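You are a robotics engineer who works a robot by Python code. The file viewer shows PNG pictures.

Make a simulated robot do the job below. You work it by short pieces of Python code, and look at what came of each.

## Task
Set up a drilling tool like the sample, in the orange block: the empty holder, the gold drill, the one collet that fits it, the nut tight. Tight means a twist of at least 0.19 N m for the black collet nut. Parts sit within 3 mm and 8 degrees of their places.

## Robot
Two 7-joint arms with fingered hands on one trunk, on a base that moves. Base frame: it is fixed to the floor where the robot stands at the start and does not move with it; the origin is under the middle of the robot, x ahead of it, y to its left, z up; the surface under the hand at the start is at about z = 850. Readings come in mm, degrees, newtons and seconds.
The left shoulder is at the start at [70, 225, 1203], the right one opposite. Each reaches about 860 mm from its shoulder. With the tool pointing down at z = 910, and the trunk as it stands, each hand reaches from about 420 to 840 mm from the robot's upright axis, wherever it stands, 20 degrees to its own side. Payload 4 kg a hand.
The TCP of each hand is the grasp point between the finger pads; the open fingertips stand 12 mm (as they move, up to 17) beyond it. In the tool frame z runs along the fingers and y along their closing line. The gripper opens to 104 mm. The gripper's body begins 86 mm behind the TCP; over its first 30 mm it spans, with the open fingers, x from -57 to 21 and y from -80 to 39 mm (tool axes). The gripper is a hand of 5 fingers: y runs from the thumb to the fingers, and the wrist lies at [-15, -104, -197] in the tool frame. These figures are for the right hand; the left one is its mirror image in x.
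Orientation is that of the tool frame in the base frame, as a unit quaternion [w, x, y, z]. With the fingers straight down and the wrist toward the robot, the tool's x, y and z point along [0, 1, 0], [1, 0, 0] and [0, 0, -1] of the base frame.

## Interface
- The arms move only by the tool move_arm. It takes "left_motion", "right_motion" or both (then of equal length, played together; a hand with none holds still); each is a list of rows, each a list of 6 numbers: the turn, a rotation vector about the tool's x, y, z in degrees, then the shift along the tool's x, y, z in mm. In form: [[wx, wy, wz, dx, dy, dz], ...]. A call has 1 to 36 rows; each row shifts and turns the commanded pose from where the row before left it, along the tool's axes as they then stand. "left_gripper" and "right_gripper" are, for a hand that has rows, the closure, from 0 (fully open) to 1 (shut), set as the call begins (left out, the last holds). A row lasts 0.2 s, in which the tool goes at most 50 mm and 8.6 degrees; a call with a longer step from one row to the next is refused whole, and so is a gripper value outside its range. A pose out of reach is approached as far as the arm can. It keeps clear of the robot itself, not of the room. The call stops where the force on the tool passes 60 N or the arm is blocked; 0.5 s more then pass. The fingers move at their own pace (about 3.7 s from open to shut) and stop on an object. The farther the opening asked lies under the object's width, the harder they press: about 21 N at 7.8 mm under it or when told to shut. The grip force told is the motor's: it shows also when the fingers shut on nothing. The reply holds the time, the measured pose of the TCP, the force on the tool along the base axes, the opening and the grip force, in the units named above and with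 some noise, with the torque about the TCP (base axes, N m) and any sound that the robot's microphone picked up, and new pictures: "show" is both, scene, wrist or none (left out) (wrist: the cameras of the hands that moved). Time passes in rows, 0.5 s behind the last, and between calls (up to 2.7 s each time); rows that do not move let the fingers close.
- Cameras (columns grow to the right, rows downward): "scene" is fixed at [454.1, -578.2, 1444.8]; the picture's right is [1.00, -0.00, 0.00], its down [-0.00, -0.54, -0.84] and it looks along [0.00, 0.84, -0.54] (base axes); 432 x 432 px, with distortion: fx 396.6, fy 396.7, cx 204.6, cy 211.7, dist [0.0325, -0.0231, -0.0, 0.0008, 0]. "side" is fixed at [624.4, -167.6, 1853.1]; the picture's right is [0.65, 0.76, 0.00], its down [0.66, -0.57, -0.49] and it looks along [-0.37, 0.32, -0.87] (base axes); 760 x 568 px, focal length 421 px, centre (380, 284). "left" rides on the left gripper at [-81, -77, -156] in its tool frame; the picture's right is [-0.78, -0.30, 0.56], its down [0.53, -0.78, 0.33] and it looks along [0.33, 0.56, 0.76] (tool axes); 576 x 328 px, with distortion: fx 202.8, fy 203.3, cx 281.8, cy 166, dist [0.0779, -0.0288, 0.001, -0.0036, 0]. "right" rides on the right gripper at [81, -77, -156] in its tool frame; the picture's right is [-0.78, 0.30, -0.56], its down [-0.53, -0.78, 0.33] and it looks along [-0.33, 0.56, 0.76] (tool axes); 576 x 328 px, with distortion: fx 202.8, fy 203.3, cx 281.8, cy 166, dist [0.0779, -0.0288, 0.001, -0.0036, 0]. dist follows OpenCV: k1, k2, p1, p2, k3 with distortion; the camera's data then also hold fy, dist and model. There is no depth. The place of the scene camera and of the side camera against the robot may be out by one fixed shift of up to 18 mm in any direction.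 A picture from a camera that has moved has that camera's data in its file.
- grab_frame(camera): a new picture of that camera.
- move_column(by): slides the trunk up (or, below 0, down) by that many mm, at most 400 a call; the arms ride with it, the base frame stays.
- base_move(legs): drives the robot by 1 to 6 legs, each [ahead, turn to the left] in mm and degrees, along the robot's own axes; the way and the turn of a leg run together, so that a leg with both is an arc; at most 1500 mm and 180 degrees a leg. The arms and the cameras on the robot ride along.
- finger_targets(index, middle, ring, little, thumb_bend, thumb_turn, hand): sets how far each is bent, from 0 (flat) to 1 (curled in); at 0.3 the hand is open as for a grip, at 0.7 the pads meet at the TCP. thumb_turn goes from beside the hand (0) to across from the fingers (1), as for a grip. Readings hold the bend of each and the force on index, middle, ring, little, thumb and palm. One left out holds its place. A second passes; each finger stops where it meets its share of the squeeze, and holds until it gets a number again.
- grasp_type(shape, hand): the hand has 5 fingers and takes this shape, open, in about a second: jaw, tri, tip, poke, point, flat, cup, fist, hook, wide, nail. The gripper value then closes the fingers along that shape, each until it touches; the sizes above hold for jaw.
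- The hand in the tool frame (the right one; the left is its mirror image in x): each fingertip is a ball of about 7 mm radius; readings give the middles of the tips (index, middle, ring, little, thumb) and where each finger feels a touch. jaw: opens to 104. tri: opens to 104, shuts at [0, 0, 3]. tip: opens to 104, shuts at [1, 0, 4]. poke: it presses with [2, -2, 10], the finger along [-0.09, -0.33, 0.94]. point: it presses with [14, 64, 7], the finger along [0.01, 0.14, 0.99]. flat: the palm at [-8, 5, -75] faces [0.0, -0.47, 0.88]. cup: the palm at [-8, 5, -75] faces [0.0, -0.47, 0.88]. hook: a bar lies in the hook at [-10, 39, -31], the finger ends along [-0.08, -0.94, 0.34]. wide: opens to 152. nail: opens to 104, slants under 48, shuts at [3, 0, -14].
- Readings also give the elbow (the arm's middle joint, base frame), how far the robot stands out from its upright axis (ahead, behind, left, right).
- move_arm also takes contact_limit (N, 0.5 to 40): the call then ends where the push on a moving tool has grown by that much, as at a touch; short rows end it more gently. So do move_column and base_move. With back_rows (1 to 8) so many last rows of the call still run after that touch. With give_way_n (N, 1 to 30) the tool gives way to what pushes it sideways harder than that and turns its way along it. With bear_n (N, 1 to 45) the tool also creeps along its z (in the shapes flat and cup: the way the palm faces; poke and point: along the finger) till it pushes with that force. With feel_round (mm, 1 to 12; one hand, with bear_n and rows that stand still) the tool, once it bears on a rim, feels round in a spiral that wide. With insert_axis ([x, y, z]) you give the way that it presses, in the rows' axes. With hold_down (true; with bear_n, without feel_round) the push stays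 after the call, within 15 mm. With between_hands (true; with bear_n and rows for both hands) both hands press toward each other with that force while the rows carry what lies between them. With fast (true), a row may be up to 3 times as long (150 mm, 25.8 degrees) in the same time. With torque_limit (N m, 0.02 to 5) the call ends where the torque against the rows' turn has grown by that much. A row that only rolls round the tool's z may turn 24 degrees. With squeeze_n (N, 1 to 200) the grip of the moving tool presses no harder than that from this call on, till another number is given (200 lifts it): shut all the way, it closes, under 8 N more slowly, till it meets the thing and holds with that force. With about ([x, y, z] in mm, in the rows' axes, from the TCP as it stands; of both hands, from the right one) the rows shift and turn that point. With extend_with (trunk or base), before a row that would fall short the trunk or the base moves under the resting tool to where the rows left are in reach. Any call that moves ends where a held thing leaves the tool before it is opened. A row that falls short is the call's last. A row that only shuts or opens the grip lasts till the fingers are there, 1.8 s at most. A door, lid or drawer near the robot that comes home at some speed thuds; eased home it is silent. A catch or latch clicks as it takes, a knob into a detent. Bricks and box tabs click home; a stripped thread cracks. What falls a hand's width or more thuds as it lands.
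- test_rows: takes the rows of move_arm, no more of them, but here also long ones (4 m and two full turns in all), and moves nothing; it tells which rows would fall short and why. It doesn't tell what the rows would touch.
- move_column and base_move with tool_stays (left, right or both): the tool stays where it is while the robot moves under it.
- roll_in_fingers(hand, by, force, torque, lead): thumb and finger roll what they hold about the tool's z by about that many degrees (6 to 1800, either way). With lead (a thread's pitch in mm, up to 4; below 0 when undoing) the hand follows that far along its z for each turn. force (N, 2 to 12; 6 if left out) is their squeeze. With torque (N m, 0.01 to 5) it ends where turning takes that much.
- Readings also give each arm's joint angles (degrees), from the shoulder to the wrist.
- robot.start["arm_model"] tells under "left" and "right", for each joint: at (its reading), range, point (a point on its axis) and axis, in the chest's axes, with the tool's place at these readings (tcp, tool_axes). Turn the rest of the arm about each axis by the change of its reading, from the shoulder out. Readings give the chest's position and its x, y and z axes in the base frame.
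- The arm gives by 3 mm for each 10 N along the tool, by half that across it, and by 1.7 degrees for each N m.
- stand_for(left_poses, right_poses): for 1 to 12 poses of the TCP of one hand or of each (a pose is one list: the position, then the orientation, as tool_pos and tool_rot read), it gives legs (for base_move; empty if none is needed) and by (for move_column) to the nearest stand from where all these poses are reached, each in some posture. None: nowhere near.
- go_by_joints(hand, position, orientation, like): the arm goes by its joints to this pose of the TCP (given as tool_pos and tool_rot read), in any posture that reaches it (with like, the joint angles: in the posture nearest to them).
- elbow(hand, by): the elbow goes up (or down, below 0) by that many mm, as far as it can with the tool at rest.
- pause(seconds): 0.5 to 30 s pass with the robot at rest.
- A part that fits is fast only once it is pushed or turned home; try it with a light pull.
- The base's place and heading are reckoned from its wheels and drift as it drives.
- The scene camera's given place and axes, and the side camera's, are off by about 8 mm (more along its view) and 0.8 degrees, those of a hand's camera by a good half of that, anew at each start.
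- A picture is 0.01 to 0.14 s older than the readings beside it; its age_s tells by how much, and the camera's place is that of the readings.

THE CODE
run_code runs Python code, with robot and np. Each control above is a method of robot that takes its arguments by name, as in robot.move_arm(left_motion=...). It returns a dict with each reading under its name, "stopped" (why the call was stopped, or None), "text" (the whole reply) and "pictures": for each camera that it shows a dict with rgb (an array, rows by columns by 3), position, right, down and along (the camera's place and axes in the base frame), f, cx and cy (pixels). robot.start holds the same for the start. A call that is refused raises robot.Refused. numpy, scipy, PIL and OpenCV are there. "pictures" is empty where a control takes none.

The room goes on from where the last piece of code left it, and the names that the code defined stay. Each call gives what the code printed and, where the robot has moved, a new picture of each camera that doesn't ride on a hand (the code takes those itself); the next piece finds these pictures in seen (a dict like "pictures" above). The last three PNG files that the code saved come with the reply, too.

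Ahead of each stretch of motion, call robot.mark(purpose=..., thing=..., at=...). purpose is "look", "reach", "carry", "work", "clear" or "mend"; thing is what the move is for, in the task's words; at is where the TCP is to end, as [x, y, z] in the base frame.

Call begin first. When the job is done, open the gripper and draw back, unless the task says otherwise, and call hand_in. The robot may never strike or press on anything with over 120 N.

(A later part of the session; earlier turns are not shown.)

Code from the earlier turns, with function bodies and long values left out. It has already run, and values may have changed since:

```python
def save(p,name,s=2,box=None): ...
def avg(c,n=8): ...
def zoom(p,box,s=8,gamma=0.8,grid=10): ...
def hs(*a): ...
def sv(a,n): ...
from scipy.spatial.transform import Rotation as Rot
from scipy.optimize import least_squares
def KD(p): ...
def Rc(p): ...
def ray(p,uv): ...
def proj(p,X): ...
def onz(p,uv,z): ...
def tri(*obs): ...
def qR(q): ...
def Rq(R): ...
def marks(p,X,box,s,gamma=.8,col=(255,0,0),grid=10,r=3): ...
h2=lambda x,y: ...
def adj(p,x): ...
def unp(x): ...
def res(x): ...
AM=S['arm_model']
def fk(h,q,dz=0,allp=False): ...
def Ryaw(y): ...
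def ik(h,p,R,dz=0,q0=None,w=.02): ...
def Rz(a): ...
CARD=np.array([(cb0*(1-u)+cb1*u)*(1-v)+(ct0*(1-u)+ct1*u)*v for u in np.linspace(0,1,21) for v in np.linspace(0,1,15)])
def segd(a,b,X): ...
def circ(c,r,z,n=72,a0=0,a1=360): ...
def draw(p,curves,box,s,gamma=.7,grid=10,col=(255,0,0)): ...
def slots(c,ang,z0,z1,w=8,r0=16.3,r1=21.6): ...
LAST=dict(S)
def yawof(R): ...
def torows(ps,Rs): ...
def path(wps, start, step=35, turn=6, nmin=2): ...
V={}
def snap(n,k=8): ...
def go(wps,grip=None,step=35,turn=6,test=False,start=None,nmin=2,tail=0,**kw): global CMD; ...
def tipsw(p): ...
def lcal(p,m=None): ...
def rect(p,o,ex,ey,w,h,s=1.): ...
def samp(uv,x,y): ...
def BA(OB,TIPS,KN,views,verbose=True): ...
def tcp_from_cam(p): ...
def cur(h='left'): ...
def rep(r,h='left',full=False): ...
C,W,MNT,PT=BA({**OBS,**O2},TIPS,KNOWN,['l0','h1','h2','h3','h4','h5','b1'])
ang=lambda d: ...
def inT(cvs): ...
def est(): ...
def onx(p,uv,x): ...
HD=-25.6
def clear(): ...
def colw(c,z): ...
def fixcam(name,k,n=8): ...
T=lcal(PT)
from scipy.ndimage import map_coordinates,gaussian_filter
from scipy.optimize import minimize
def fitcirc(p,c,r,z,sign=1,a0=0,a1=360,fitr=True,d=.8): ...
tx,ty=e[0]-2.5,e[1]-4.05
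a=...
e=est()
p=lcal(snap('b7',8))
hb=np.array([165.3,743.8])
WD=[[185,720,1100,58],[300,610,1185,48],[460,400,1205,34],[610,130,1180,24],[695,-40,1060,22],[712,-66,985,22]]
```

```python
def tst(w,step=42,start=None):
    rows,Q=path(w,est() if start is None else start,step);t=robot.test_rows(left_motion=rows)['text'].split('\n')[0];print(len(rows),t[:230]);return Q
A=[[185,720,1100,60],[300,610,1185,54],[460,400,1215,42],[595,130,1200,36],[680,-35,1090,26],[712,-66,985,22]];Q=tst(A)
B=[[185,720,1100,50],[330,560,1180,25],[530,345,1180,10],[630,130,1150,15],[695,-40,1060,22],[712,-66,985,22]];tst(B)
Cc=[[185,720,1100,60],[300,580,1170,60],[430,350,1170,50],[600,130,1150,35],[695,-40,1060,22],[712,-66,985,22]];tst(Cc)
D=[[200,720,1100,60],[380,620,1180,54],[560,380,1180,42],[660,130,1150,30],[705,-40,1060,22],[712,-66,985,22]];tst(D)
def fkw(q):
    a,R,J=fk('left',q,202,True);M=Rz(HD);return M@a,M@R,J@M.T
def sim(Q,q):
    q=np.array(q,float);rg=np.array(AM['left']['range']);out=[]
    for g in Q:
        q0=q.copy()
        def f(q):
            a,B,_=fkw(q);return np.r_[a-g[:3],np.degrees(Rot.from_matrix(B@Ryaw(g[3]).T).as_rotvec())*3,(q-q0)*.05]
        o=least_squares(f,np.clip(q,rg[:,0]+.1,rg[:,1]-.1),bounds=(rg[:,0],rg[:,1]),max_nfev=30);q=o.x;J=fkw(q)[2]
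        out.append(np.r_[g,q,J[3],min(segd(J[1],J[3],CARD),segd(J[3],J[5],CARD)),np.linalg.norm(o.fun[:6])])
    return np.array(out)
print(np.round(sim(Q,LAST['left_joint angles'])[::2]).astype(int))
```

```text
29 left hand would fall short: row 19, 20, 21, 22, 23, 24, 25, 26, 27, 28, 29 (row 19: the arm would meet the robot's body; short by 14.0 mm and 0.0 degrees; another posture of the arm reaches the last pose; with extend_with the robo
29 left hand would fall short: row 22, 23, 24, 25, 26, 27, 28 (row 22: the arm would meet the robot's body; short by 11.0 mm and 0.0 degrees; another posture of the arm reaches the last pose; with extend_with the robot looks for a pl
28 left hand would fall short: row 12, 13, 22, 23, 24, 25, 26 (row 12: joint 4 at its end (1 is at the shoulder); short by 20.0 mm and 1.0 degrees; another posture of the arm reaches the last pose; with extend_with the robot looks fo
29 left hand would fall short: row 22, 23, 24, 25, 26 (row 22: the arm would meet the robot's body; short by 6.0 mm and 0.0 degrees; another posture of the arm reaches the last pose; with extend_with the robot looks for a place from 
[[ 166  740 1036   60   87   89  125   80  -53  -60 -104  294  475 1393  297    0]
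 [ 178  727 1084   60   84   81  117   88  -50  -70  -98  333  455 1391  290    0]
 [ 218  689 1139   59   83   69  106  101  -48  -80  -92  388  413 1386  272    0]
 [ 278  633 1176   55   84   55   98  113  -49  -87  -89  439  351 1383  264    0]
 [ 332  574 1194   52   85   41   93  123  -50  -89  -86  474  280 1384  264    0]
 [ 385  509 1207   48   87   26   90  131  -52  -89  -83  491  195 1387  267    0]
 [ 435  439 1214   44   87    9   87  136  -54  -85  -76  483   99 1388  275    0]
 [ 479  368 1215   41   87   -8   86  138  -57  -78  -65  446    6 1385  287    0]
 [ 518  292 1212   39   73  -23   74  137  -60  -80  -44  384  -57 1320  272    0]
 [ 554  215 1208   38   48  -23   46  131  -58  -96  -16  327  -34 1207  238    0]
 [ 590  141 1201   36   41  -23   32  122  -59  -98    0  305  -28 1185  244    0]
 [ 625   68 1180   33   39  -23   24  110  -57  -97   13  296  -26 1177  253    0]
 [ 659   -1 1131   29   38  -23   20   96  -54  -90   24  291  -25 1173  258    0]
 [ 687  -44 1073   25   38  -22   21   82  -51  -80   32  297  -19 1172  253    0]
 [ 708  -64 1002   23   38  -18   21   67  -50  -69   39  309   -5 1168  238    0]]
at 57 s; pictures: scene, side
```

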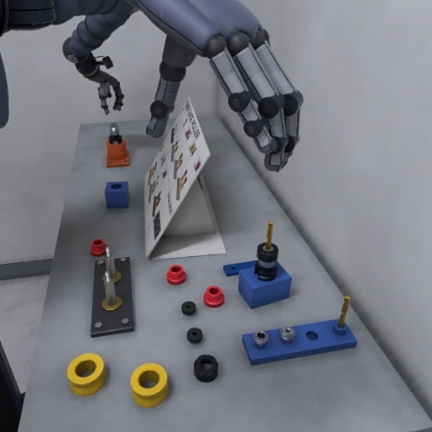

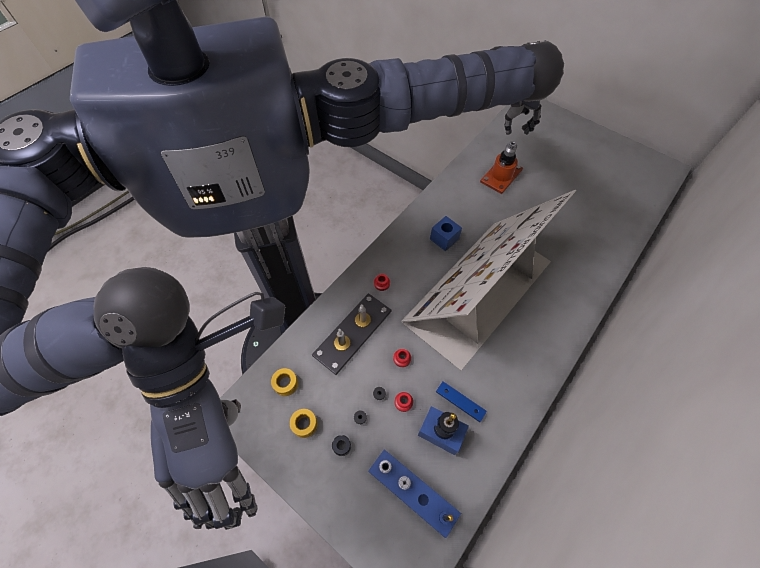

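```python
def ikw(g,q0):
    q,e,m=ik('left',Rz(-HD)@np.array(g[:3],float),Ryaw(g[3]-HD),202,q0);return q
def jpath(qa,qb,n=11):
    out=[]
    for t in np.linspace(0,1,n):
        q=np.array(qa)*(1-t)+np.array(qb)*t;a,R,J=fkw(q);cam=a+R@[-81,-77,-156]
        out.append(np.r_[a,np.degrees(np.arccos(-R[2,2])),J[3],min(segd(J[1],J[3],CARD),segd(J[3],J[5],CARD)),segd(J[5],a,CARD),np.linalg.norm(CARD-cam,axis=1).min()])
    print(np.round(out).astype(int))
q1=sim(path([[185,720,1110,60],[290,620,1200,55]],est(),42)[1],LAST['left_joint angles'])[-1,4:11]
for g in [[620,110,1200,25],[600,150,1200,15]]:
    q2=sim([np.array(g,float)],[45,30,-45,100,10,-100,70])[-1];print(np.round(q1),np.round(q2));jpath(q1,q2[4:11])
E=[[200,720,1100,55],[380,620,1170,35],[570,380,1170,10],[680,130,1100,0],[708,-40,1030,0],[712,-66,985,0]];tst(E)
F2=[[200,720,1100,55],[400,640,1170,35],[620,420,1150,15],[700,150,1050,5],[710,-30,1000,0],[712,-66,985,0],[712,-66,935,0]];Q=tst(F2)
print(np.round(sim(Q,LAST['left_joint angles'])[::2]).astype(int))
```

```text
[ 83.  51.  94. 116. -50. -91. -85.] [ 620.  110. 1200.   25.   42.   52.  -30.  117.   31. -115.   77.  410.  336. 1260.  149.    0.]
code37:7: RuntimeWarning: invalid value encountered in arccos
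  out.append(np.r_[a,np.degrees(np.arccos(-R[2,2])),J[3],min(segd(J[1],J[3],CARD),segd(J[3],J[5],CARD)),segd(J[5],a,CARD),np.linalg.norm(CARD-cam,axis=1).min()])
code37:8: RuntimeWarning: invalid value encountered in cast
  print(np.round(out).astype(int))
[[                 290                  620                 1200 -9223372036854775808                  448                  335                 1379
                   259                  159                  266]
 [                 310                  660                 1303                   14                  447                  336                 1370
                   250                  226                  331]
 [                 353                  666                 1407                   27                  445                  336                 1361
                   241                  305                  401]
 [                 414                  635                 1497                   38                  444                  336                 1351
                   232                  380                  461]
 [                 488                  573                 1559                   46                  442                  335                 1340
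                   221                  443                  502]
 [                 563                  487                 1581                   48                  440                  334                 1329
                   210                  478                  518]
 [                 628                  389                 1562                   46                  437                  334                 1316
                   198                  473                  508]
 [                 671                  292                 1503                   38                  432                  333                 1303
                   185                  433                  475]
 [                 685                  208                 1415                   27                  427                  333                 1289
                   173                  359                  429]
 [                 668                  146                 1309                   14                  419                  334                 1275
                   160                  269                  376]
 [                 620                  110                 1200 -9223372036854775808                  410                  336                 1260
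                   149                  177                  315]]
[ 83.  51.  94. 116. -50. -91. -85.] [ 600.  150. 1200.   15.   27.   59.  -14.  124.   35. -107.   66.  369.  384. 1256.  160.    0.]
[[                 290                  620                 1200 -9223372036854775808                  448                  335                 1379
                   259                  159                  266]
 [                 297                  662                 1298                   14                  444                  340                 1365
                   245                  230                  327]
 [                 327                  674                 1400                   28                  439                  344                 1352
                   232                  308                  391]
 [                 381                  651                 1491                   40                  434                  349                 1339
                   220                  379                  447]
 [                 451                  597                 1556                   49                  428                  353                 1326
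                   208                  437                  484]
 [                 528                  519                 1583                   53                  421                  357                 1314
                   197                  472                  497]
 [                 598                  428                 1566                   51                  413                  361                 1301
                   186                  467                  485]
 [                 647                  335                 1508                   44                  404                  366                 1289
                   177                  428                  449]
 [                 667                  253                 1418                   32                  394                  371                 1277
                   169                  355                  399]
 [                 651                  189                 1310                   17                  382                  377                 1266
                   163                  255                  342]
 [                 600                  150                 1200 -9223372036854775808                  369                  384                 1256
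                   160                  148                  279]]
29 left hand would fall short: row 26, 27 (row 26: the arm would meet the robot's body; short by 4.0 mm and 0.0 degrees; another posture of the arm reaches the last pose; with extend_with the robot looks for a place from which the ro
30 every row is in reach
[[ 166  740 1036   60   87   89  125   80  -53  -60 -104  294  475 1393  297    0]
 [ 186  728 1082   57   84   81  117   87  -51  -70 -100  332  456 1391  289    0]
 [ 242  703 1127   50   83   70  108   94  -49  -80  -96  381  419 1386  273    0]
 [ 322  675 1158   42   84   59  101   98  -49  -85  -93  425  372 1384  265    0]
 [ 399  641 1170   35   85   49   97   99  -49  -86  -90  456  322 1385  263    0]
 [ 467  594 1168   29   86   39   97  101  -49  -85  -88  478  266 1385  253    0]
 [ 534  535 1163   23   87   27   97  102  -49  -81  -86  490  203 1385  241    0]
 [ 590  469 1156   18   87   17   97  103  -49  -77  -82  490  142 1385  237    0]
 [ 629  402 1147   14   87    7   98  104  -48  -73  -79  480   86 1383  235    0]
 [ 658  329 1123   11   86   -3  101  103  -47  -67  -75  459   33 1375  220    0]
 [ 682  252 1090    8   83  -12  104  101  -45  -60  -71  432  -13 1362  194    0]
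 [ 697  173 1058    6   82  -20  106   97  -45  -51  -65  402  -48 1353  174    0]
 [ 704   93 1034    3   90  -23  121   91  -48  -36  -69  392  -63 1393  182    0]
 [ 708   11 1013    0   95  -23  136   83  -52  -21  -71  390  -65 1417  220    0]
 [ 712  -66  984    0   94  -21  147   70  -73   -6  -53  395  -60 1408  272    0]
 [ 712  -66  935    0   86  -19  146   62  -73   -3  -53  403  -49 1366  257    0]]
at 57 s; pictures: scene, side
```

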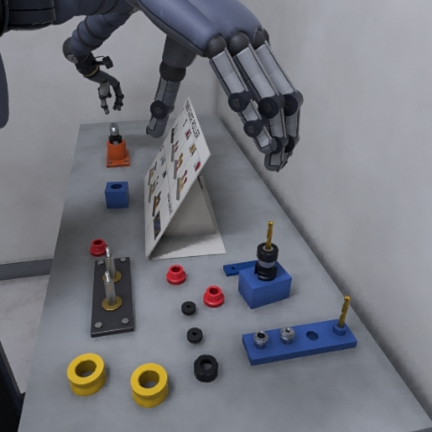

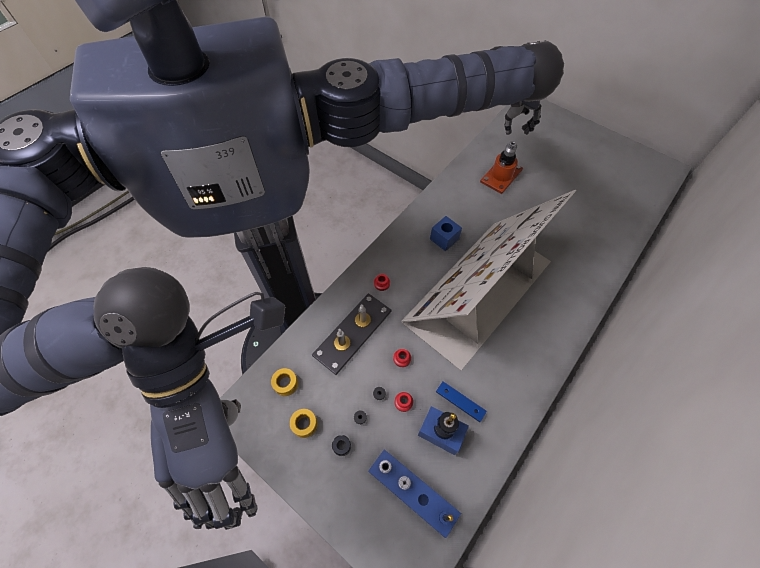

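```python
def S2(w,start,q,k=4):
    o=sim(path(w,start,42)[1],q);print(np.round(np.vstack([o[::k],o[-1]])).astype(int),'min',o[:,-2].min().round(),o[:,-1].max().round());return o[-1,4:11]
print('check');S2([[640,-25,1100,44],[595,130,1200,36],[460,400,1215,42],[300,610,1185,54],[185,720,1100,60],[161,744,1035,60]],[655,-66,983,50],V['c5']['st']['left_joint angles'])
e=est()
def f(q):
    a,B,J=fkw(q);return np.r_[a-e[:3],np.degrees(Rot.from_matrix(B@Ryaw(e[3]).T).as_rotvec())*3,(J[3,2]-1000)*.01]
rg=np.array(AM['left']['range']);qd=least_squares(f,[0,30,110,79,0,-80,-20],bounds=(rg[:,0],rg[:,1])).x;print(qd,fkw(qd)[2][3])
G=[[210,715,1100,45],[380,600,1170,22],[560,370,1170,12],[665,110,1110,15],[705,-40,1040,20],[712,-66,985,20]]
q=S2(G,e,qd)
H=[[705,-40,1090,20],[665,110,1170,15],[560,370,1225,8],[380,600,1225,15],[210,715,1160,32],[165,743,1100,35]]
q=S2(H,G[-1],q)
```

```text
check
[[ 655  -66  983   50   52   18  -63   64   18 -101  113  431  136 1216  119    0]
 [ 639  -22 1104   44   57   32  -60   90   26 -115  107  455  208 1256  138    0]
 [ 600  115 1197   36   65   62  -61  119   46 -113  104  426  361 1340  222    0]
 [ 536  264 1211   38   61   98  -62  134   56  -94  101  286  478 1426  290    0]
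 [ 453  411 1215   42   65  134  -78  137   58  -66   86   98  484 1497  306    0]
 [ 354  547 1200   50  151  147  -87  122   34 -115   17  128  407 1173  287   22]
 [ 244  665 1157   57  170  147  -61  105   13 -108  -26  195  373 1143  236    6]
 [ 165  740 1051   60  168  147  -46   81   12  -86  -43  182  376 1144  247    0]
 [ 161  744 1035   60  168  147  -44   78   12  -84  -44  181  376 1144  248    0]] min 118.0 26.0
[-18.94  26.73 127.35  79.61  21.72 -81.72 -34.81] [ 137.    364.99 1136.13]
[[ 166  740 1036   60  -19   27  127   80   22  -82  -35  137  365 1136  284    0]
 [ 227  705 1112   42  -20   30  123   89   30  -98  -39  143  382 1148  282    0]
 [ 363  615 1169   23  -12   34  104  104   34 -110  -32  194  378 1146  238    0]
 [ 476  496 1170   15   -2   30   79  115   31 -110  -19  236  339 1128  191    0]
 [ 567  357 1170   12    9   26   51  121   19 -109   -2  281  293 1120  146    0]
 [ 632  207 1141   13   18   18   23  116    0 -104   13  313  220 1114  114    0]
 [ 681   53 1091   17   28    6    5   97  -18  -95   30  331  130 1124  125    0]
 [ 711  -61 1001   20   35   -3   -3   68  -28  -79   49  341   68 1147  173    0]
 [ 712  -66  985   20   36   -3   -3   64  -29  -76   51  341   66 1148  175    0]] min 105.0 0.0
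[[ 712  -66  985   20   36   -3   -3   64  -29  -76   51  341   66 1148  175    0]
 [ 703  -30 1103   20   38   -1   -1   84  -26  -94   39  355   73 1155  168    0]
 [ 662  118 1173   15   31   11   12  109  -12 -108   18  357  154 1138  113    0]
 [ 608  269 1214   10   20   31   31  120   16 -115   11  337  286 1148  124    0]
 [ 535  413 1225    8    3   38   62  119   35 -115   -4  276  360 1157  172    0]
 [ 434  546 1225   12  -12   40   92  110   43 -115  -20  215  399 1169  228    0]
 [ 313  651 1212   21  -24   39  115   96   43 -113  -35  161  419 1184  280    0]
 [ 190  728 1140   33  -32   33  129   79   40 -100  -46  106  413 1183  327    0]
 [ 165  743 1100   35  -33   31  130   72   40  -94  -51   98  408 1181  335    0]] min 110.0 0.0
at 57 s; pictures: none, as the robot has not moved
```

```python
robot.mark(purpose='reach',thing='the gold drill',at=[714,-66,938])
r=rep(robot.elbow(hand='left',by=-250))
G=[[210,715,1100,45],[380,600,1170,22],[560,370,1170,12],[660,110,1110,17],[703,-40,1040,24],[712,-66,985,25]]
r=go(G,start=est(),step=42,grip=0.72)
if r:
    clear();p=lcal(snap('d1',8));dr=np.array([714,-66.3])
    sv(draw(p,[circ(dr,5,946),circ(dr,5,875)],(250,150,370,260),8,.7),'a.png')
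```

```text
t 57.0 stopped: None | pos [165.6, 740.4, 1035.7] yaw 59.6 z [-0.3 -0.1] F [-0.1, 0.4, -0.8] T [0.01, 0.03, 0.01]
  w 34.9 gf 0.2 ff [0.2, 0.0, 0.1, 0.0, 0.0, 0.0] bend [0.57, 0.57, 0.95, 0.96, 0.56, 1.0] 
  tips [[-9.4, 24.1, 3.9], [8.7, 23.6, 3.6], [25.5, -6.1, -56.1], [36.4, -8.1, -62.4], [0.0, -23.8, 3.6]] 
  q [87.4, 88.8, 124.7, 79.3, -53.5, -60.1, -103.9] elbow [295.3, 474.6, 1392.3] chest [0.3, 1.7, 1404.2]
   left hand out of reach, approached as far as the arm can row 1
  camTCP [ 165.7   739.91 1036.24] yaw 59.71 tilt [-0.35 -0.02]
29 rows: left hand would fall short: row 24, 25, 26, 27, 28, 29 (row 24: the arm would meet the robot's body; short by 25.0 mm and 1.0 degrees; another posture of the arm reaches the last pose; with extend_with the robot looks for a place from which the rows are in reach)
left fingertips at the last pose, as now bent (base frame): [[738.0, -62.0, 977.0], [731.0, -46.0, 977.0], [696.0, -45.0, 1038.0], [691.0, -35.0, 1044.0], [691.0, -74.0, 979.0]]
at 57 s; pictures: scene, side
```

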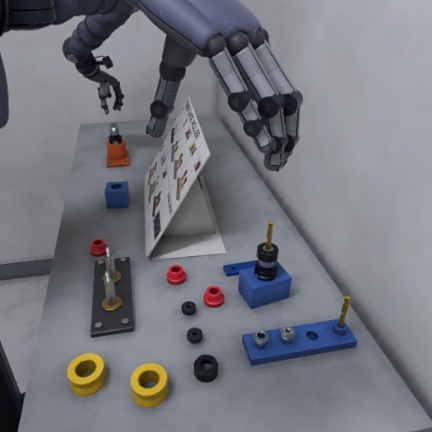

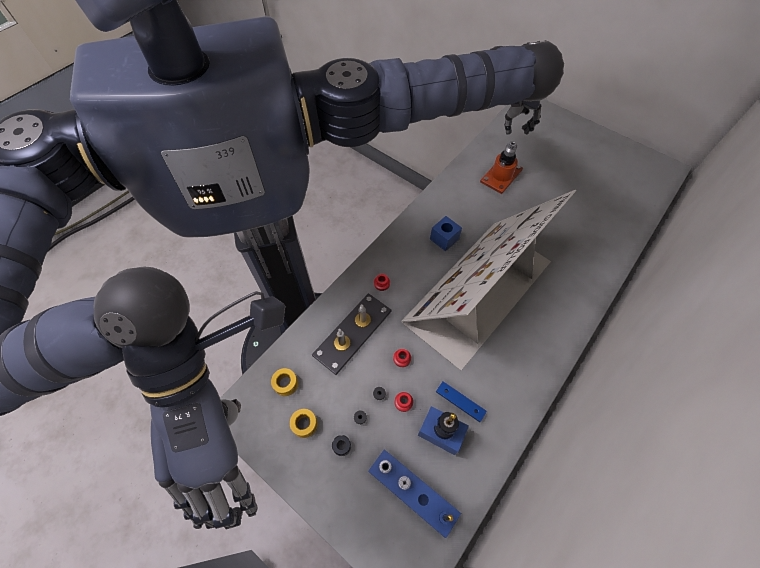

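```python
r=go([[210,715,1100,45],[365,612,1165,24]],start=est(),step=42,grip=0.72)
if r and not r['stopped']:
    r=rep(robot.elbow(hand='left',by=-235));clear()
    G2=[[560,370,1170,12],[660,110,1110,17],[703,-40,1040,24],[712,-66,985,25]]
    tst(G2+[[713,-66,935,25]])
```

```text
t 59.4 stopped: None | pos [363.7, 613.1, 1161.7] yaw 23.9 z [-0.5  0.1] F [-0.2, -1.7, 0.0] T [-0.02, -0.02, 0.01]
  w 28.4 gf 0.1 ff [0.1, 0.1, 0.1, 0.0, 0.1, 0.0] bend [0.58, 0.59, 0.95, 0.96, 0.59, 1.0] 
  tips [[-8.0, 22.0, 3.9], [8.4, 22.6, 3.8], [25.1, -7.3, -54.9], [36.4, -8.9, -61.3], [0.1, -23.4, 2.8]] 
  q [85.1, 51.5, 99.0, 103.8, -50.6, -95.8, -105.7] elbow [447.4, 333.8, 1384.9] chest [0.1, 1.9, 1404.2]
   left joints allow a turn about the tool's z of [90.0, -240.0]
  camTCP [ 362.95  613.1  1162.49] yaw 24.08 tilt [-0.5   0.18]
t 61.1 stopped: None | pos [364.0, 613.0, 1161.9] yaw 23.9 z [-0.5 -0.1] F [0.1, 0.1, -0.5] T [-0.01, 0.01, 0.0]
  w 28.4 gf 0.1 ff [0.0, 0.1, 0.1, 0.1, 0.0, 0.0] bend [0.58, 0.59, 0.95, 0.96, 0.59, 1.0] 
  tips [[-8.0, 22.0, 3.9], [8.4, 22.6, 3.8], [25.1, -7.3, -54.9], [36.4, -8.9, -61.3], [0.1, -23.4, 2.8]] 
  q [38.7, 44.1, 106.5, 103.7, -17.5, -115.1, -76.9] elbow [391.1, 330.4, 1226.1] chest [-0.4, 0.4, 1403.6]
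   left hand out of reach, approached as far as the arm can row 1
  camTCP [ 363.24  612.93 1162.7 ] yaw 24.06 tilt [-0.51  0.08]
card dist upper 127 fore 127 elbow 127
23 every row is in reach
at 61 s; pictures: scene, side
```

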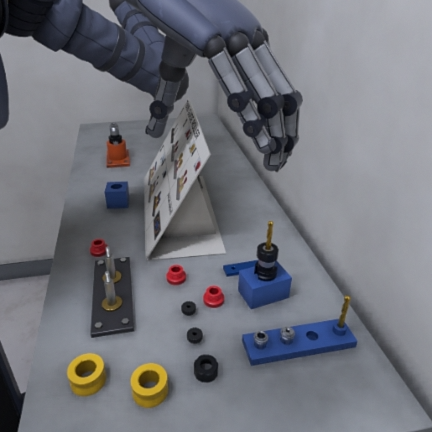

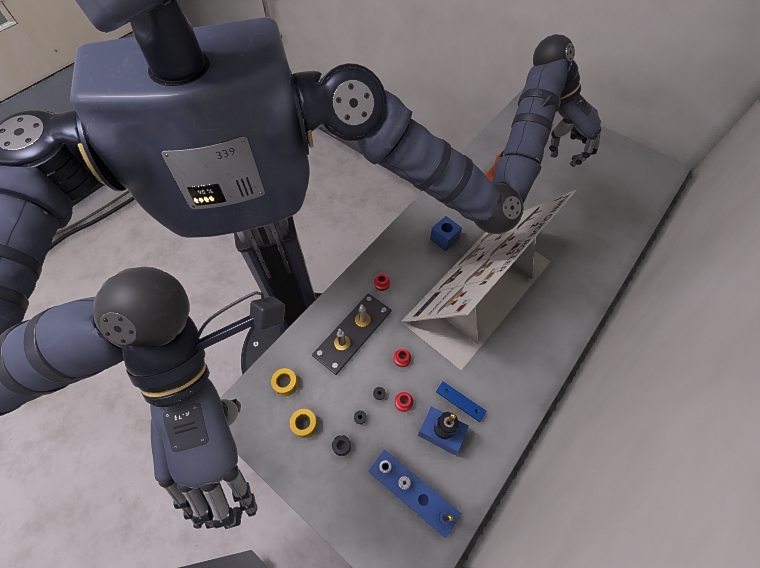

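```python
r=go(G2,start=est(),step=42)
if r:
    clear();p=lcal(snap('d1',8));dr=np.array([714,-66.3])
    sv(draw(p,[circ(dr,5,946),circ(dr,5,875)],(250,150,370,260),8,.7),'a.png')
```

```text
t 66.0 stopped: None | pos [714.0, -65.8, 985.4] yaw 24.8 z [-0.4 -0. ] F [0.4, 0.4, -0.1] T [0.04, -0.04, 0.02]
  w 28.4 gf 0.0 ff [0.0, 0.0, 0.0, 0.0, 0.0, 0.1] bend [0.58, 0.59, 0.95, 0.96, 0.59, 1.0] 
  tips [[-8.0, 22.0, 3.9], [8.4, 22.6, 3.8], [25.1, -7.3, -54.9], [36.4, -8.9, -61.3], [0.1, -23.4, 2.8]] 
  q [39.5, 5.9, -20.3, 61.3, -15.9, -81.8, 65.3] elbow [373.5, 101.5, 1160.7] chest [1.0, -0.1, 1403.9]
   left joints allow a turn about the tool's z of [120.0, -40.0]
  camTCP [713.34 -67.64 984.16] yaw 24.80 tilt [-0.39  0.07]
card dist upper 141 fore 139 elbow 141
at 66 s; pictures: scene, side, a.png
```

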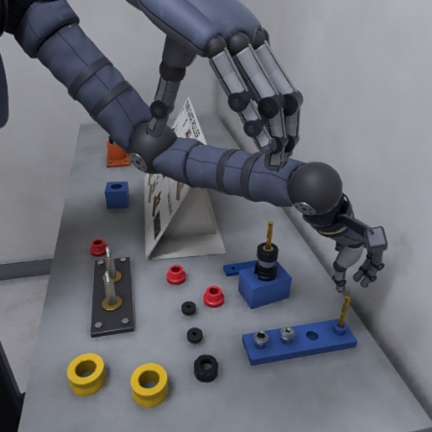

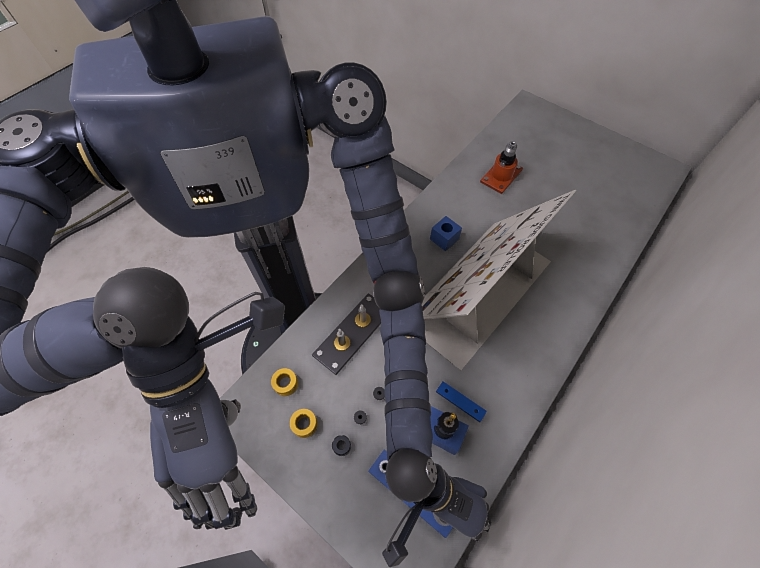

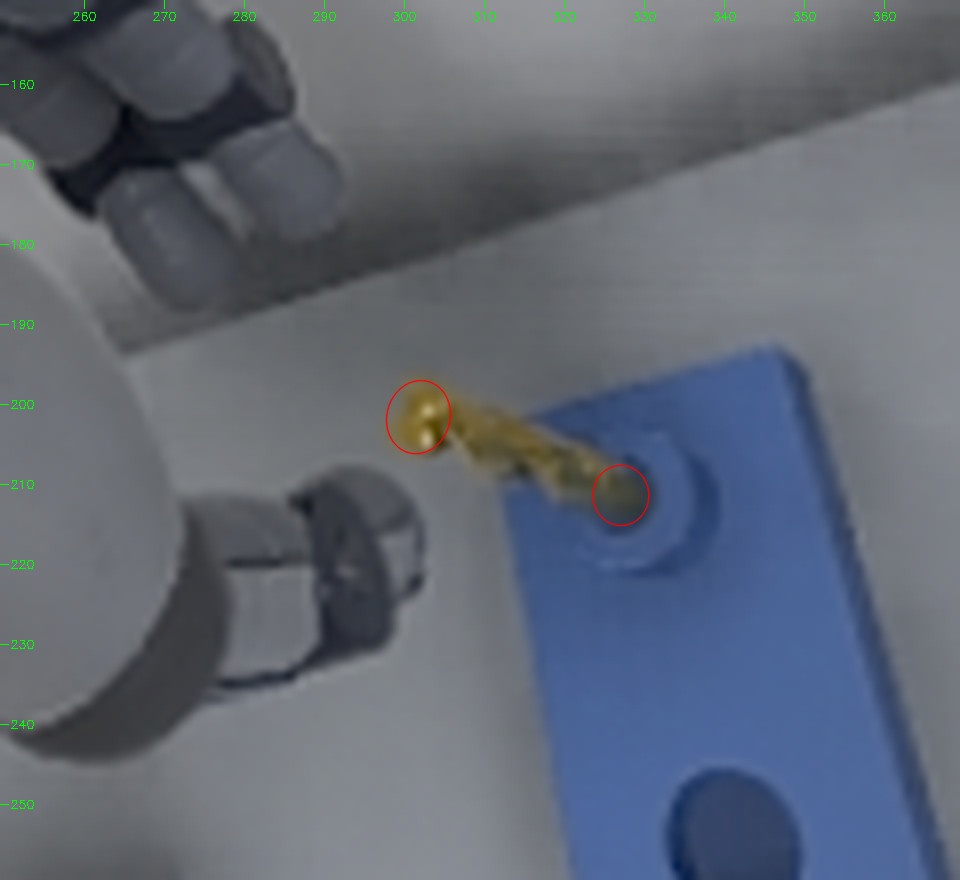

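```python
e=est();a0=cur()[0];dx,dy=711.8-a0[0],-67.6-a0[1]
r=go([[e[0]+dx,e[1]+dy,960,e[3]],[e[0]+dx,e[1]+dy,919,e[3]]],start=e,step=18,grip=0.8)
p=lcal(snap('d2',6));T=lcal(PT);T['rgb']=p['rgb']
sv(hs(draw(p,[circ([714.5,-66.3],5,946),circ([714.5,-66.3],5,875)],(245,155,330,235),8,.7),draw(T,inT([circ([0,-3],5,27),circ([0,-3],5,-4),circ([0,-3],5,-44)]),(245,155,330,235),8,.7)),'a.png')
```

```text
t 67.6 stopped: None | pos [713.6, -64.7, 918.1] yaw 25.2 z [-0.5 -0.1] F [0.5, 0.1, -0.2] T [0.01, 0.02, 0.03]
  w 20.4 gf 0.1 ff [0.1, 0.0, 0.0, 0.1, 0.0, 0.0] bend [0.62, 0.62, 0.95, 0.96, 0.62, 1.0] 
  tips [[-7.6, 18.3, 4.1], [8.6, 17.0, 4.5], [24.8, -7.3, -56.5], [35.6, -7.7, -62.0], [0.6, -18.1, 3.3]] 
  q [39.3, 4.0, -20.9, 48.5, -18.4, -70.8, 71.0] elbow [365.9, 87.2, 1158.6] chest [1.2, 0.1, 1403.9]
   left joints allow a turn about the tool's z of [100.0, -20.0]
  camTCP [712.64 -66.78 918.14] yaw 25.26 tilt [-0.33 -0.02]
at 68 s; pictures: scene, side, a.png
```

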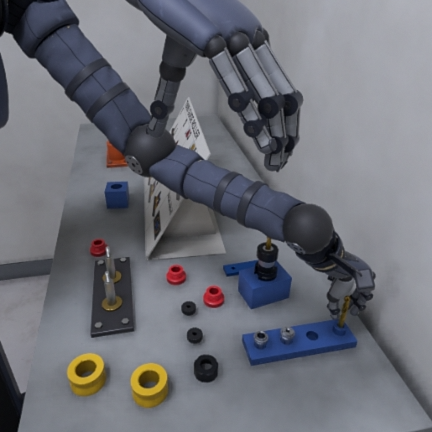

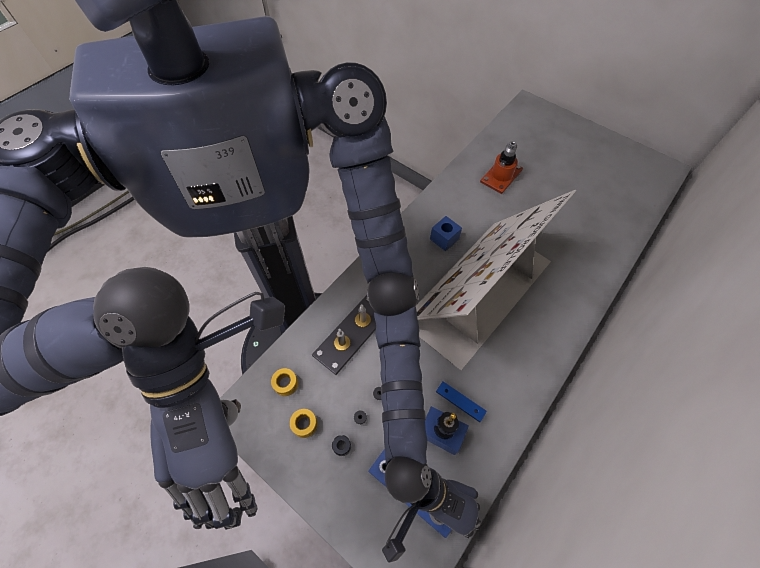

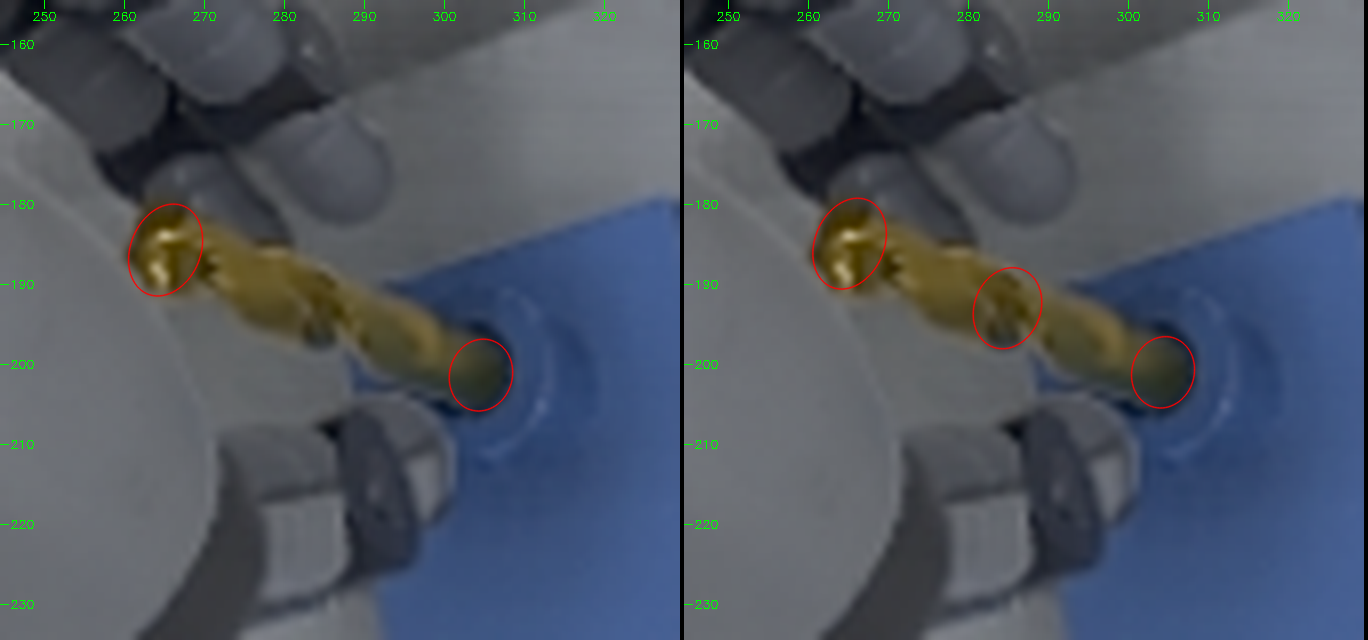

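```python
r=rep(robot.move_arm(left_motion=[[0]*6],left_gripper=1.0,squeeze_n=9))
p=lcal(snap('d3',6));T['rgb']=p['rgb']
sv(hs(draw(T,[],(245,155,330,235),8,.7),draw(T,inT([circ([0,-3],5,27),circ([0,-3],5,-4),circ([0,-3],5,-44)]),(245,155,330,235),8,.7)),'a.png')
```

```text
t 69.1 stopped: None | pos [713.6, -64.7, 917.8] yaw 25.2 z [-0.5 -0.1] F [0.3, 0.1, 0.2] T [0.03, -0.01, -0.01]
  w 1.6 gf 6.3 ff [4.4, 3.0, 0.0, 0.0, 5.8, 0.1] bend [0.69, 0.7, 0.98, 0.99, 0.68, 1.0] 
  tips [[-8.4, 6.2, 4.5], [8.6, 5.4, 2.8], [25.0, -7.0, -58.5], [35.8, -8.1, -65.8], [0.0, -9.0, 2.2]] 
  q [39.3, 4.0, -20.9, 48.5, -18.4, -70.8, 71.0] elbow [365.9, 87.2, 1158.6] chest [1.3, 0.1, 1403.8]
   left_mean force [0.08, -0.02, -0.07]
   left_touch [[-4.7, 3.7, 4.7], [4.4, 2.6, 2.3], None, None, [0.0, -3.2, 3.7]]
   right_mean force [0.17, 0.06, -0.04]
   left joints allow a turn about the tool's z of [100.0, -20.0]
  camTCP [712.53 -66.67 917.85] yaw 25.26 tilt [-0.34 -0.01]
at 69 s; pictures: scene, side, a.png
```

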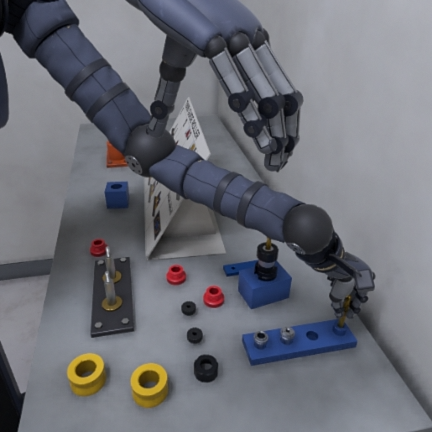

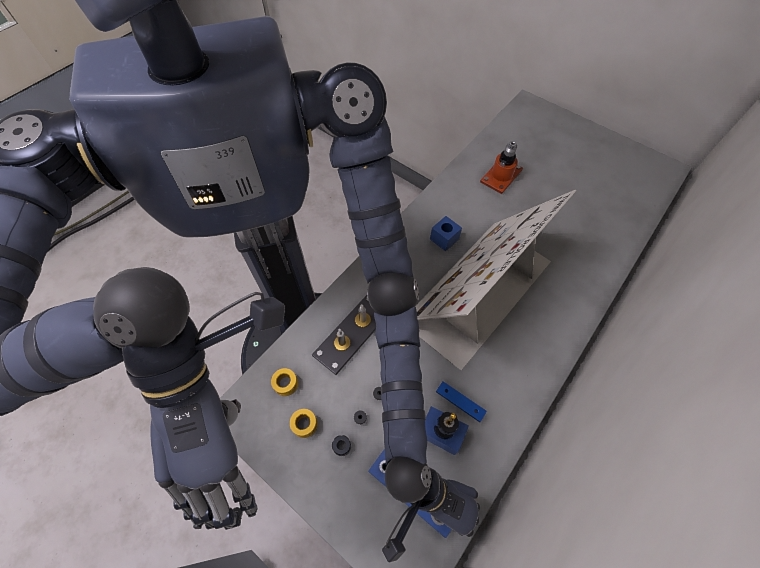

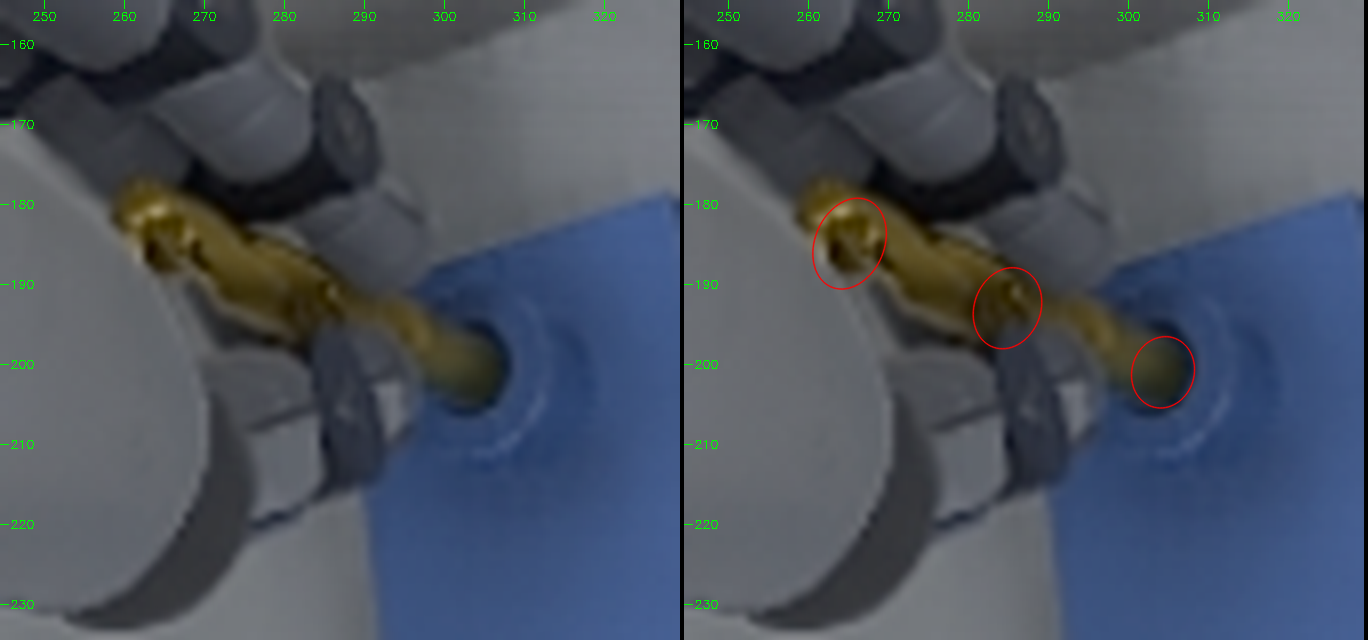

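```python
p=lcal(snap('d3',6));T['rgb']=p['rgb'];s1=fixcam('scene','sc')
sv(hs(draw(T,inT([circ([0,-3],5,27),circ([0,-3],5,-44)]),(245,155,330,235),8,.7),draw(s1,[],(322,275,372,340),10,.7)),'a.png')
```

```text
at 69 s; pictures: a.png
```

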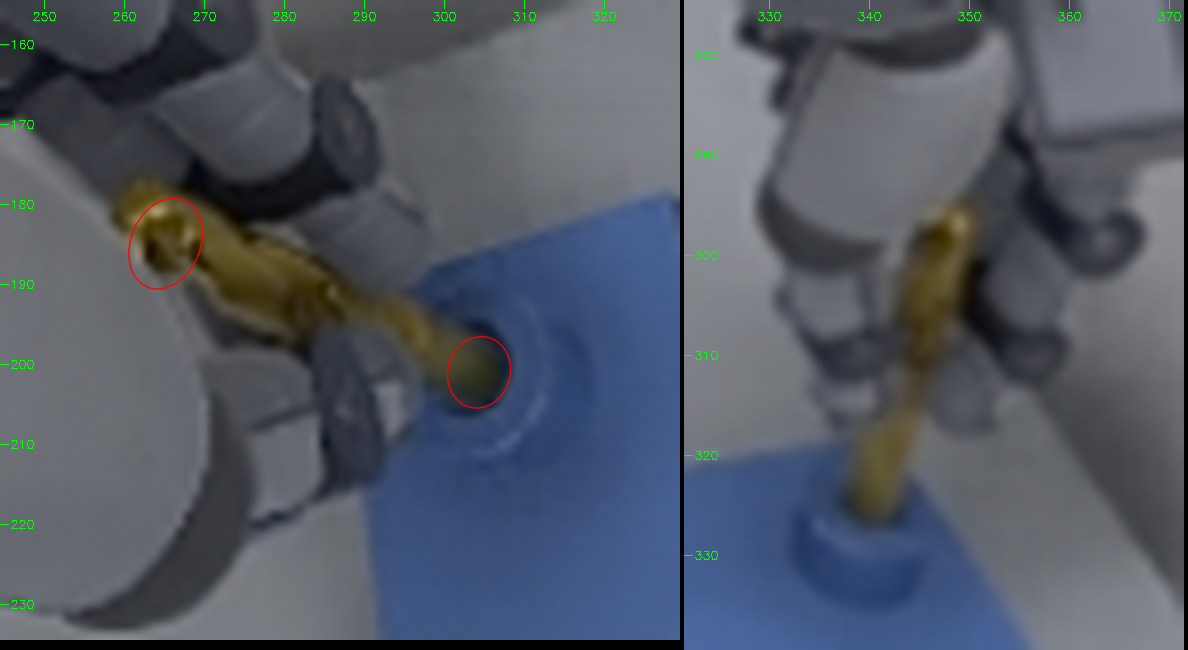

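```python
fr=sorted([robot.grab_frame(camera='left')['pictures']['left'] for i in range(10)],key=lambda p:-p['age_s'])
print([f['age_s'] for f in fr])
sv(np.vstack([hs(*[zoom(f,(250,168,315,215),4,.7,0) for f in fr[i:i+5]]) for i in (0,5)]),'a.png')
```

```text
[0.114, 0.114, 0.114, 0.114, 0.114, 0.114, 0.114, 0.114, 0.114, 0.114]
at 69 s; pictures: a.png
```

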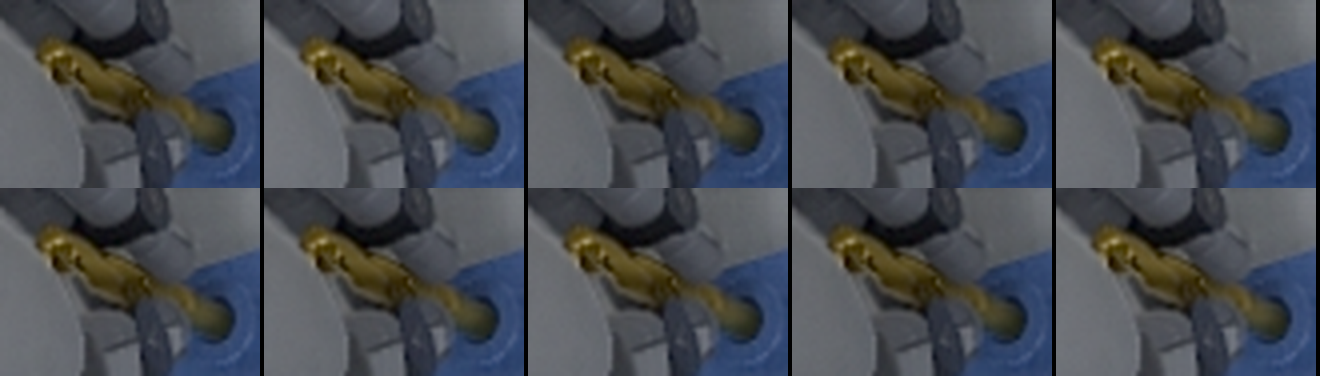

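```python
robot.mark(purpose='carry',thing='the gold drill',at=[164,742,1015])
e=est();r=go([[e[0],e[1],948,e[3]],[e[0]-3,e[1]+4,990,e[3]]],start=e,step=12)
p=lcal(snap('d4',6));T['rgb']=p['rgb'];s1=fixcam('scene','sc');u,v=proj(s1,est()[:3]).astype(int)
sv(hs(draw(T,inT([circ([0,-3],5,27),circ([0,-3],5,-64)]),(245,155,330,235),8,.7),draw(s1,[],(u-25,v-25,u+25,v+40),10,.7)),'a.png')
```

```text
t 71.2 stopped: None | pos [709.9, -60.6, 991.7] yaw 25.2 z [-0.5 -0.1] F [-0.3, -0.5, -1.2] T [0.01, 0.01, 0.01]
  w 1.0 gf 6.5 ff [5.0, 3.4, 0.0, 0.0, 6.1, 0.0] bend [0.7, 0.7, 1.0, 1.0, 0.68, 1.0] 
  tips [[-8.4, 6.2, 4.5], [8.8, 5.5, 4.4], [24.5, -5.0, -64.6], [37.1, -5.3, -70.4], [0.2, -9.3, 2.6]] 
  q [38.3, 6.0, -19.0, 64.2, -16.7, -83.5, 64.4] elbow [368.7, 104.6, 1155.7] chest [1.2, 0.1, 1403.9]
   left_touch [[-6.1, 4.6, 4.1], [3.9, 3.0, 2.5], None, None, [-1.0, -4.2, 3.4]]
   left joints allow a turn about the tool's z of [120.0, -40.0]
  camTCP [709.53 -61.83 991.8 ] yaw 25.29 tilt [-0.39 -0.08]
at 71 s; pictures: scene, side, a.png
```

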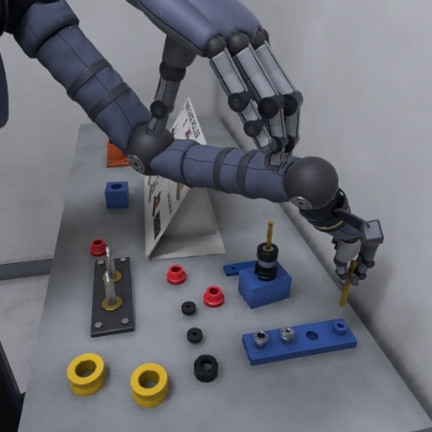

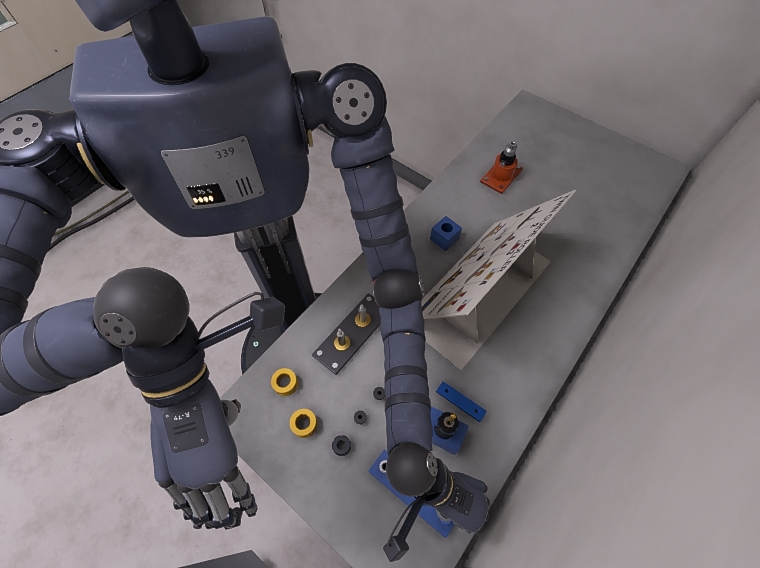

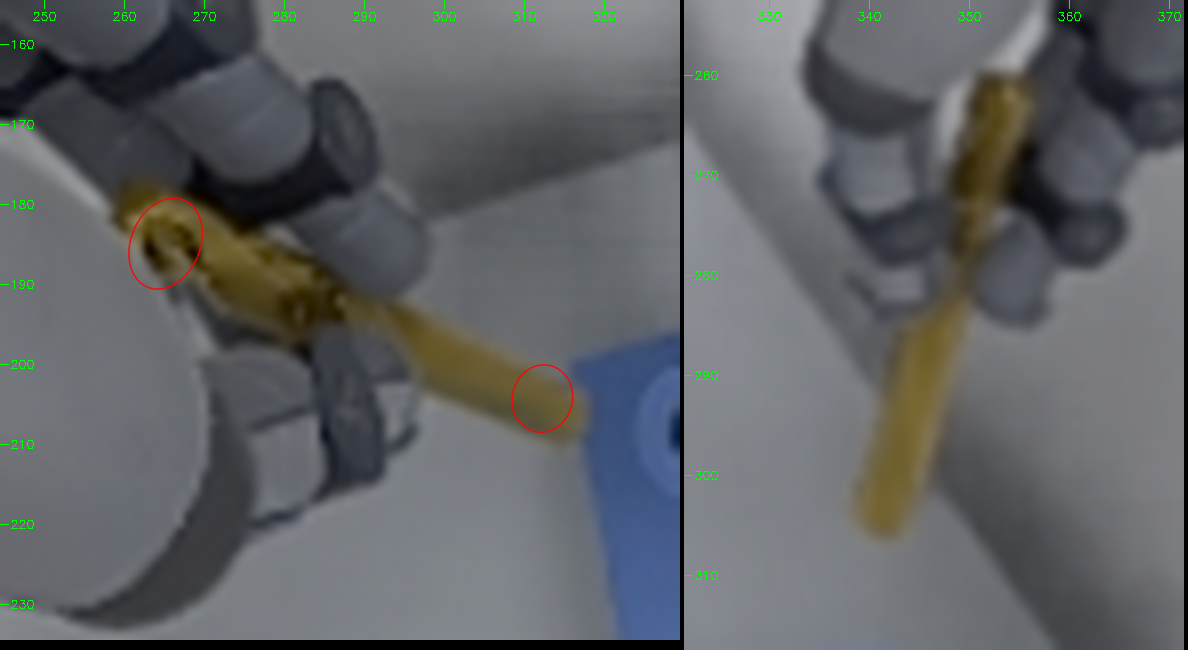

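```python
def goldline(p,a,b,n=12,w=7):
    g=p['rgb'].astype(float);y=(g[...,0]+g[...,1])/2-g[...,2];y=y/(g.mean(2)+20)
    a,b=np.array(a,float),np.array(b,float);d=(b-a)/np.linalg.norm(b-a);nn=np.array([-d[1],d[0]]);s=np.linspace(-w,w,57);o=[]
    for t in np.linspace(0,1,n):
        c=a+(b-a)*t;v=map_coordinates(y,[(c[1]+s*nn[1]),(c[0]+s*nn[0])],order=1);v=np.clip((v-v.max()*.3)/(v.max()*.3),0,1);o.append(np.r_[c+nn*(v@s)/v.sum(),v.sum()*(s[1]-s[0])])
    return np.array(o)
Lh=goldline(p,(299,198),(313,205),6);Ls=goldline(s1,(346,287),(342,302),6,5);print(Lh,Ls)
# local shift between scene-calibrated frame and present hand frame
sock=np.array([714.5,-66.3,875]);tp=np.array([714.5,-66.3,946]);print(proj(s1,sock),proj(s1,tp))
L0=goldline(C['sc'],(340.7,322),(345.5,303),6,5);print(L0)
a0,R0=cur()
for z in [62,66,70,74]:
    ft=onz(T,(314.3,205.6),z);w=a0+R0@ft;print(z,ft,proj(s1,w))
print(proj(s1,a0+R0@[0,3,4]))
H=[[700,-30,1100,22],[665,110,1170,15],[565,370,1215,6],[385,600,1215,14],[215,715,1150,30],[165,743,1085,35]]
tst(H+[[165,743,1015,35]])
sv(hs(zoom(p,(250,168,325,218),10,.7),zoom(s1,(330,255,365,315),10,.7)),'a.png')
```

```text
[[298.81 198.37   6.53]
 [301.39 200.23   7.54]
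 [304.24 201.52   7.54]
 [307.14 202.72   7.11]
 [310.03 203.93   6.83]
 [312.81 205.38   6.48]] [[346.05 287.01   5.24]
 [345.19 290.     5.58]
 [344.55 293.04   5.65]
 [343.83 296.06   5.49]
 [342.89 299.02   5.33]
 [341.91 301.98   5.2 ]]
[339.45 328.27] [346.66 299.97]
[[340.99 322.07   3.37]
 [342.01 318.29   4.39]
 [343.19 314.54   3.66]
 [343.96 310.7    4.31]
 [344.87 306.88   4.91]
 [346.14 303.16   4.26]]
62 [-2.44 -0.53 62.  ] [341.87 305.89]
66 [-1.05  1.01 66.  ] [341.57 306.73]
70 [ 0.34  2.54 70.  ] [341.26 307.57]
74 [ 1.74  4.08 74.  ] [340.97 308.4 ]
[348.84 279.59]
31 every row is in reach
at 71 s; pictures: scene, side, a.png
```

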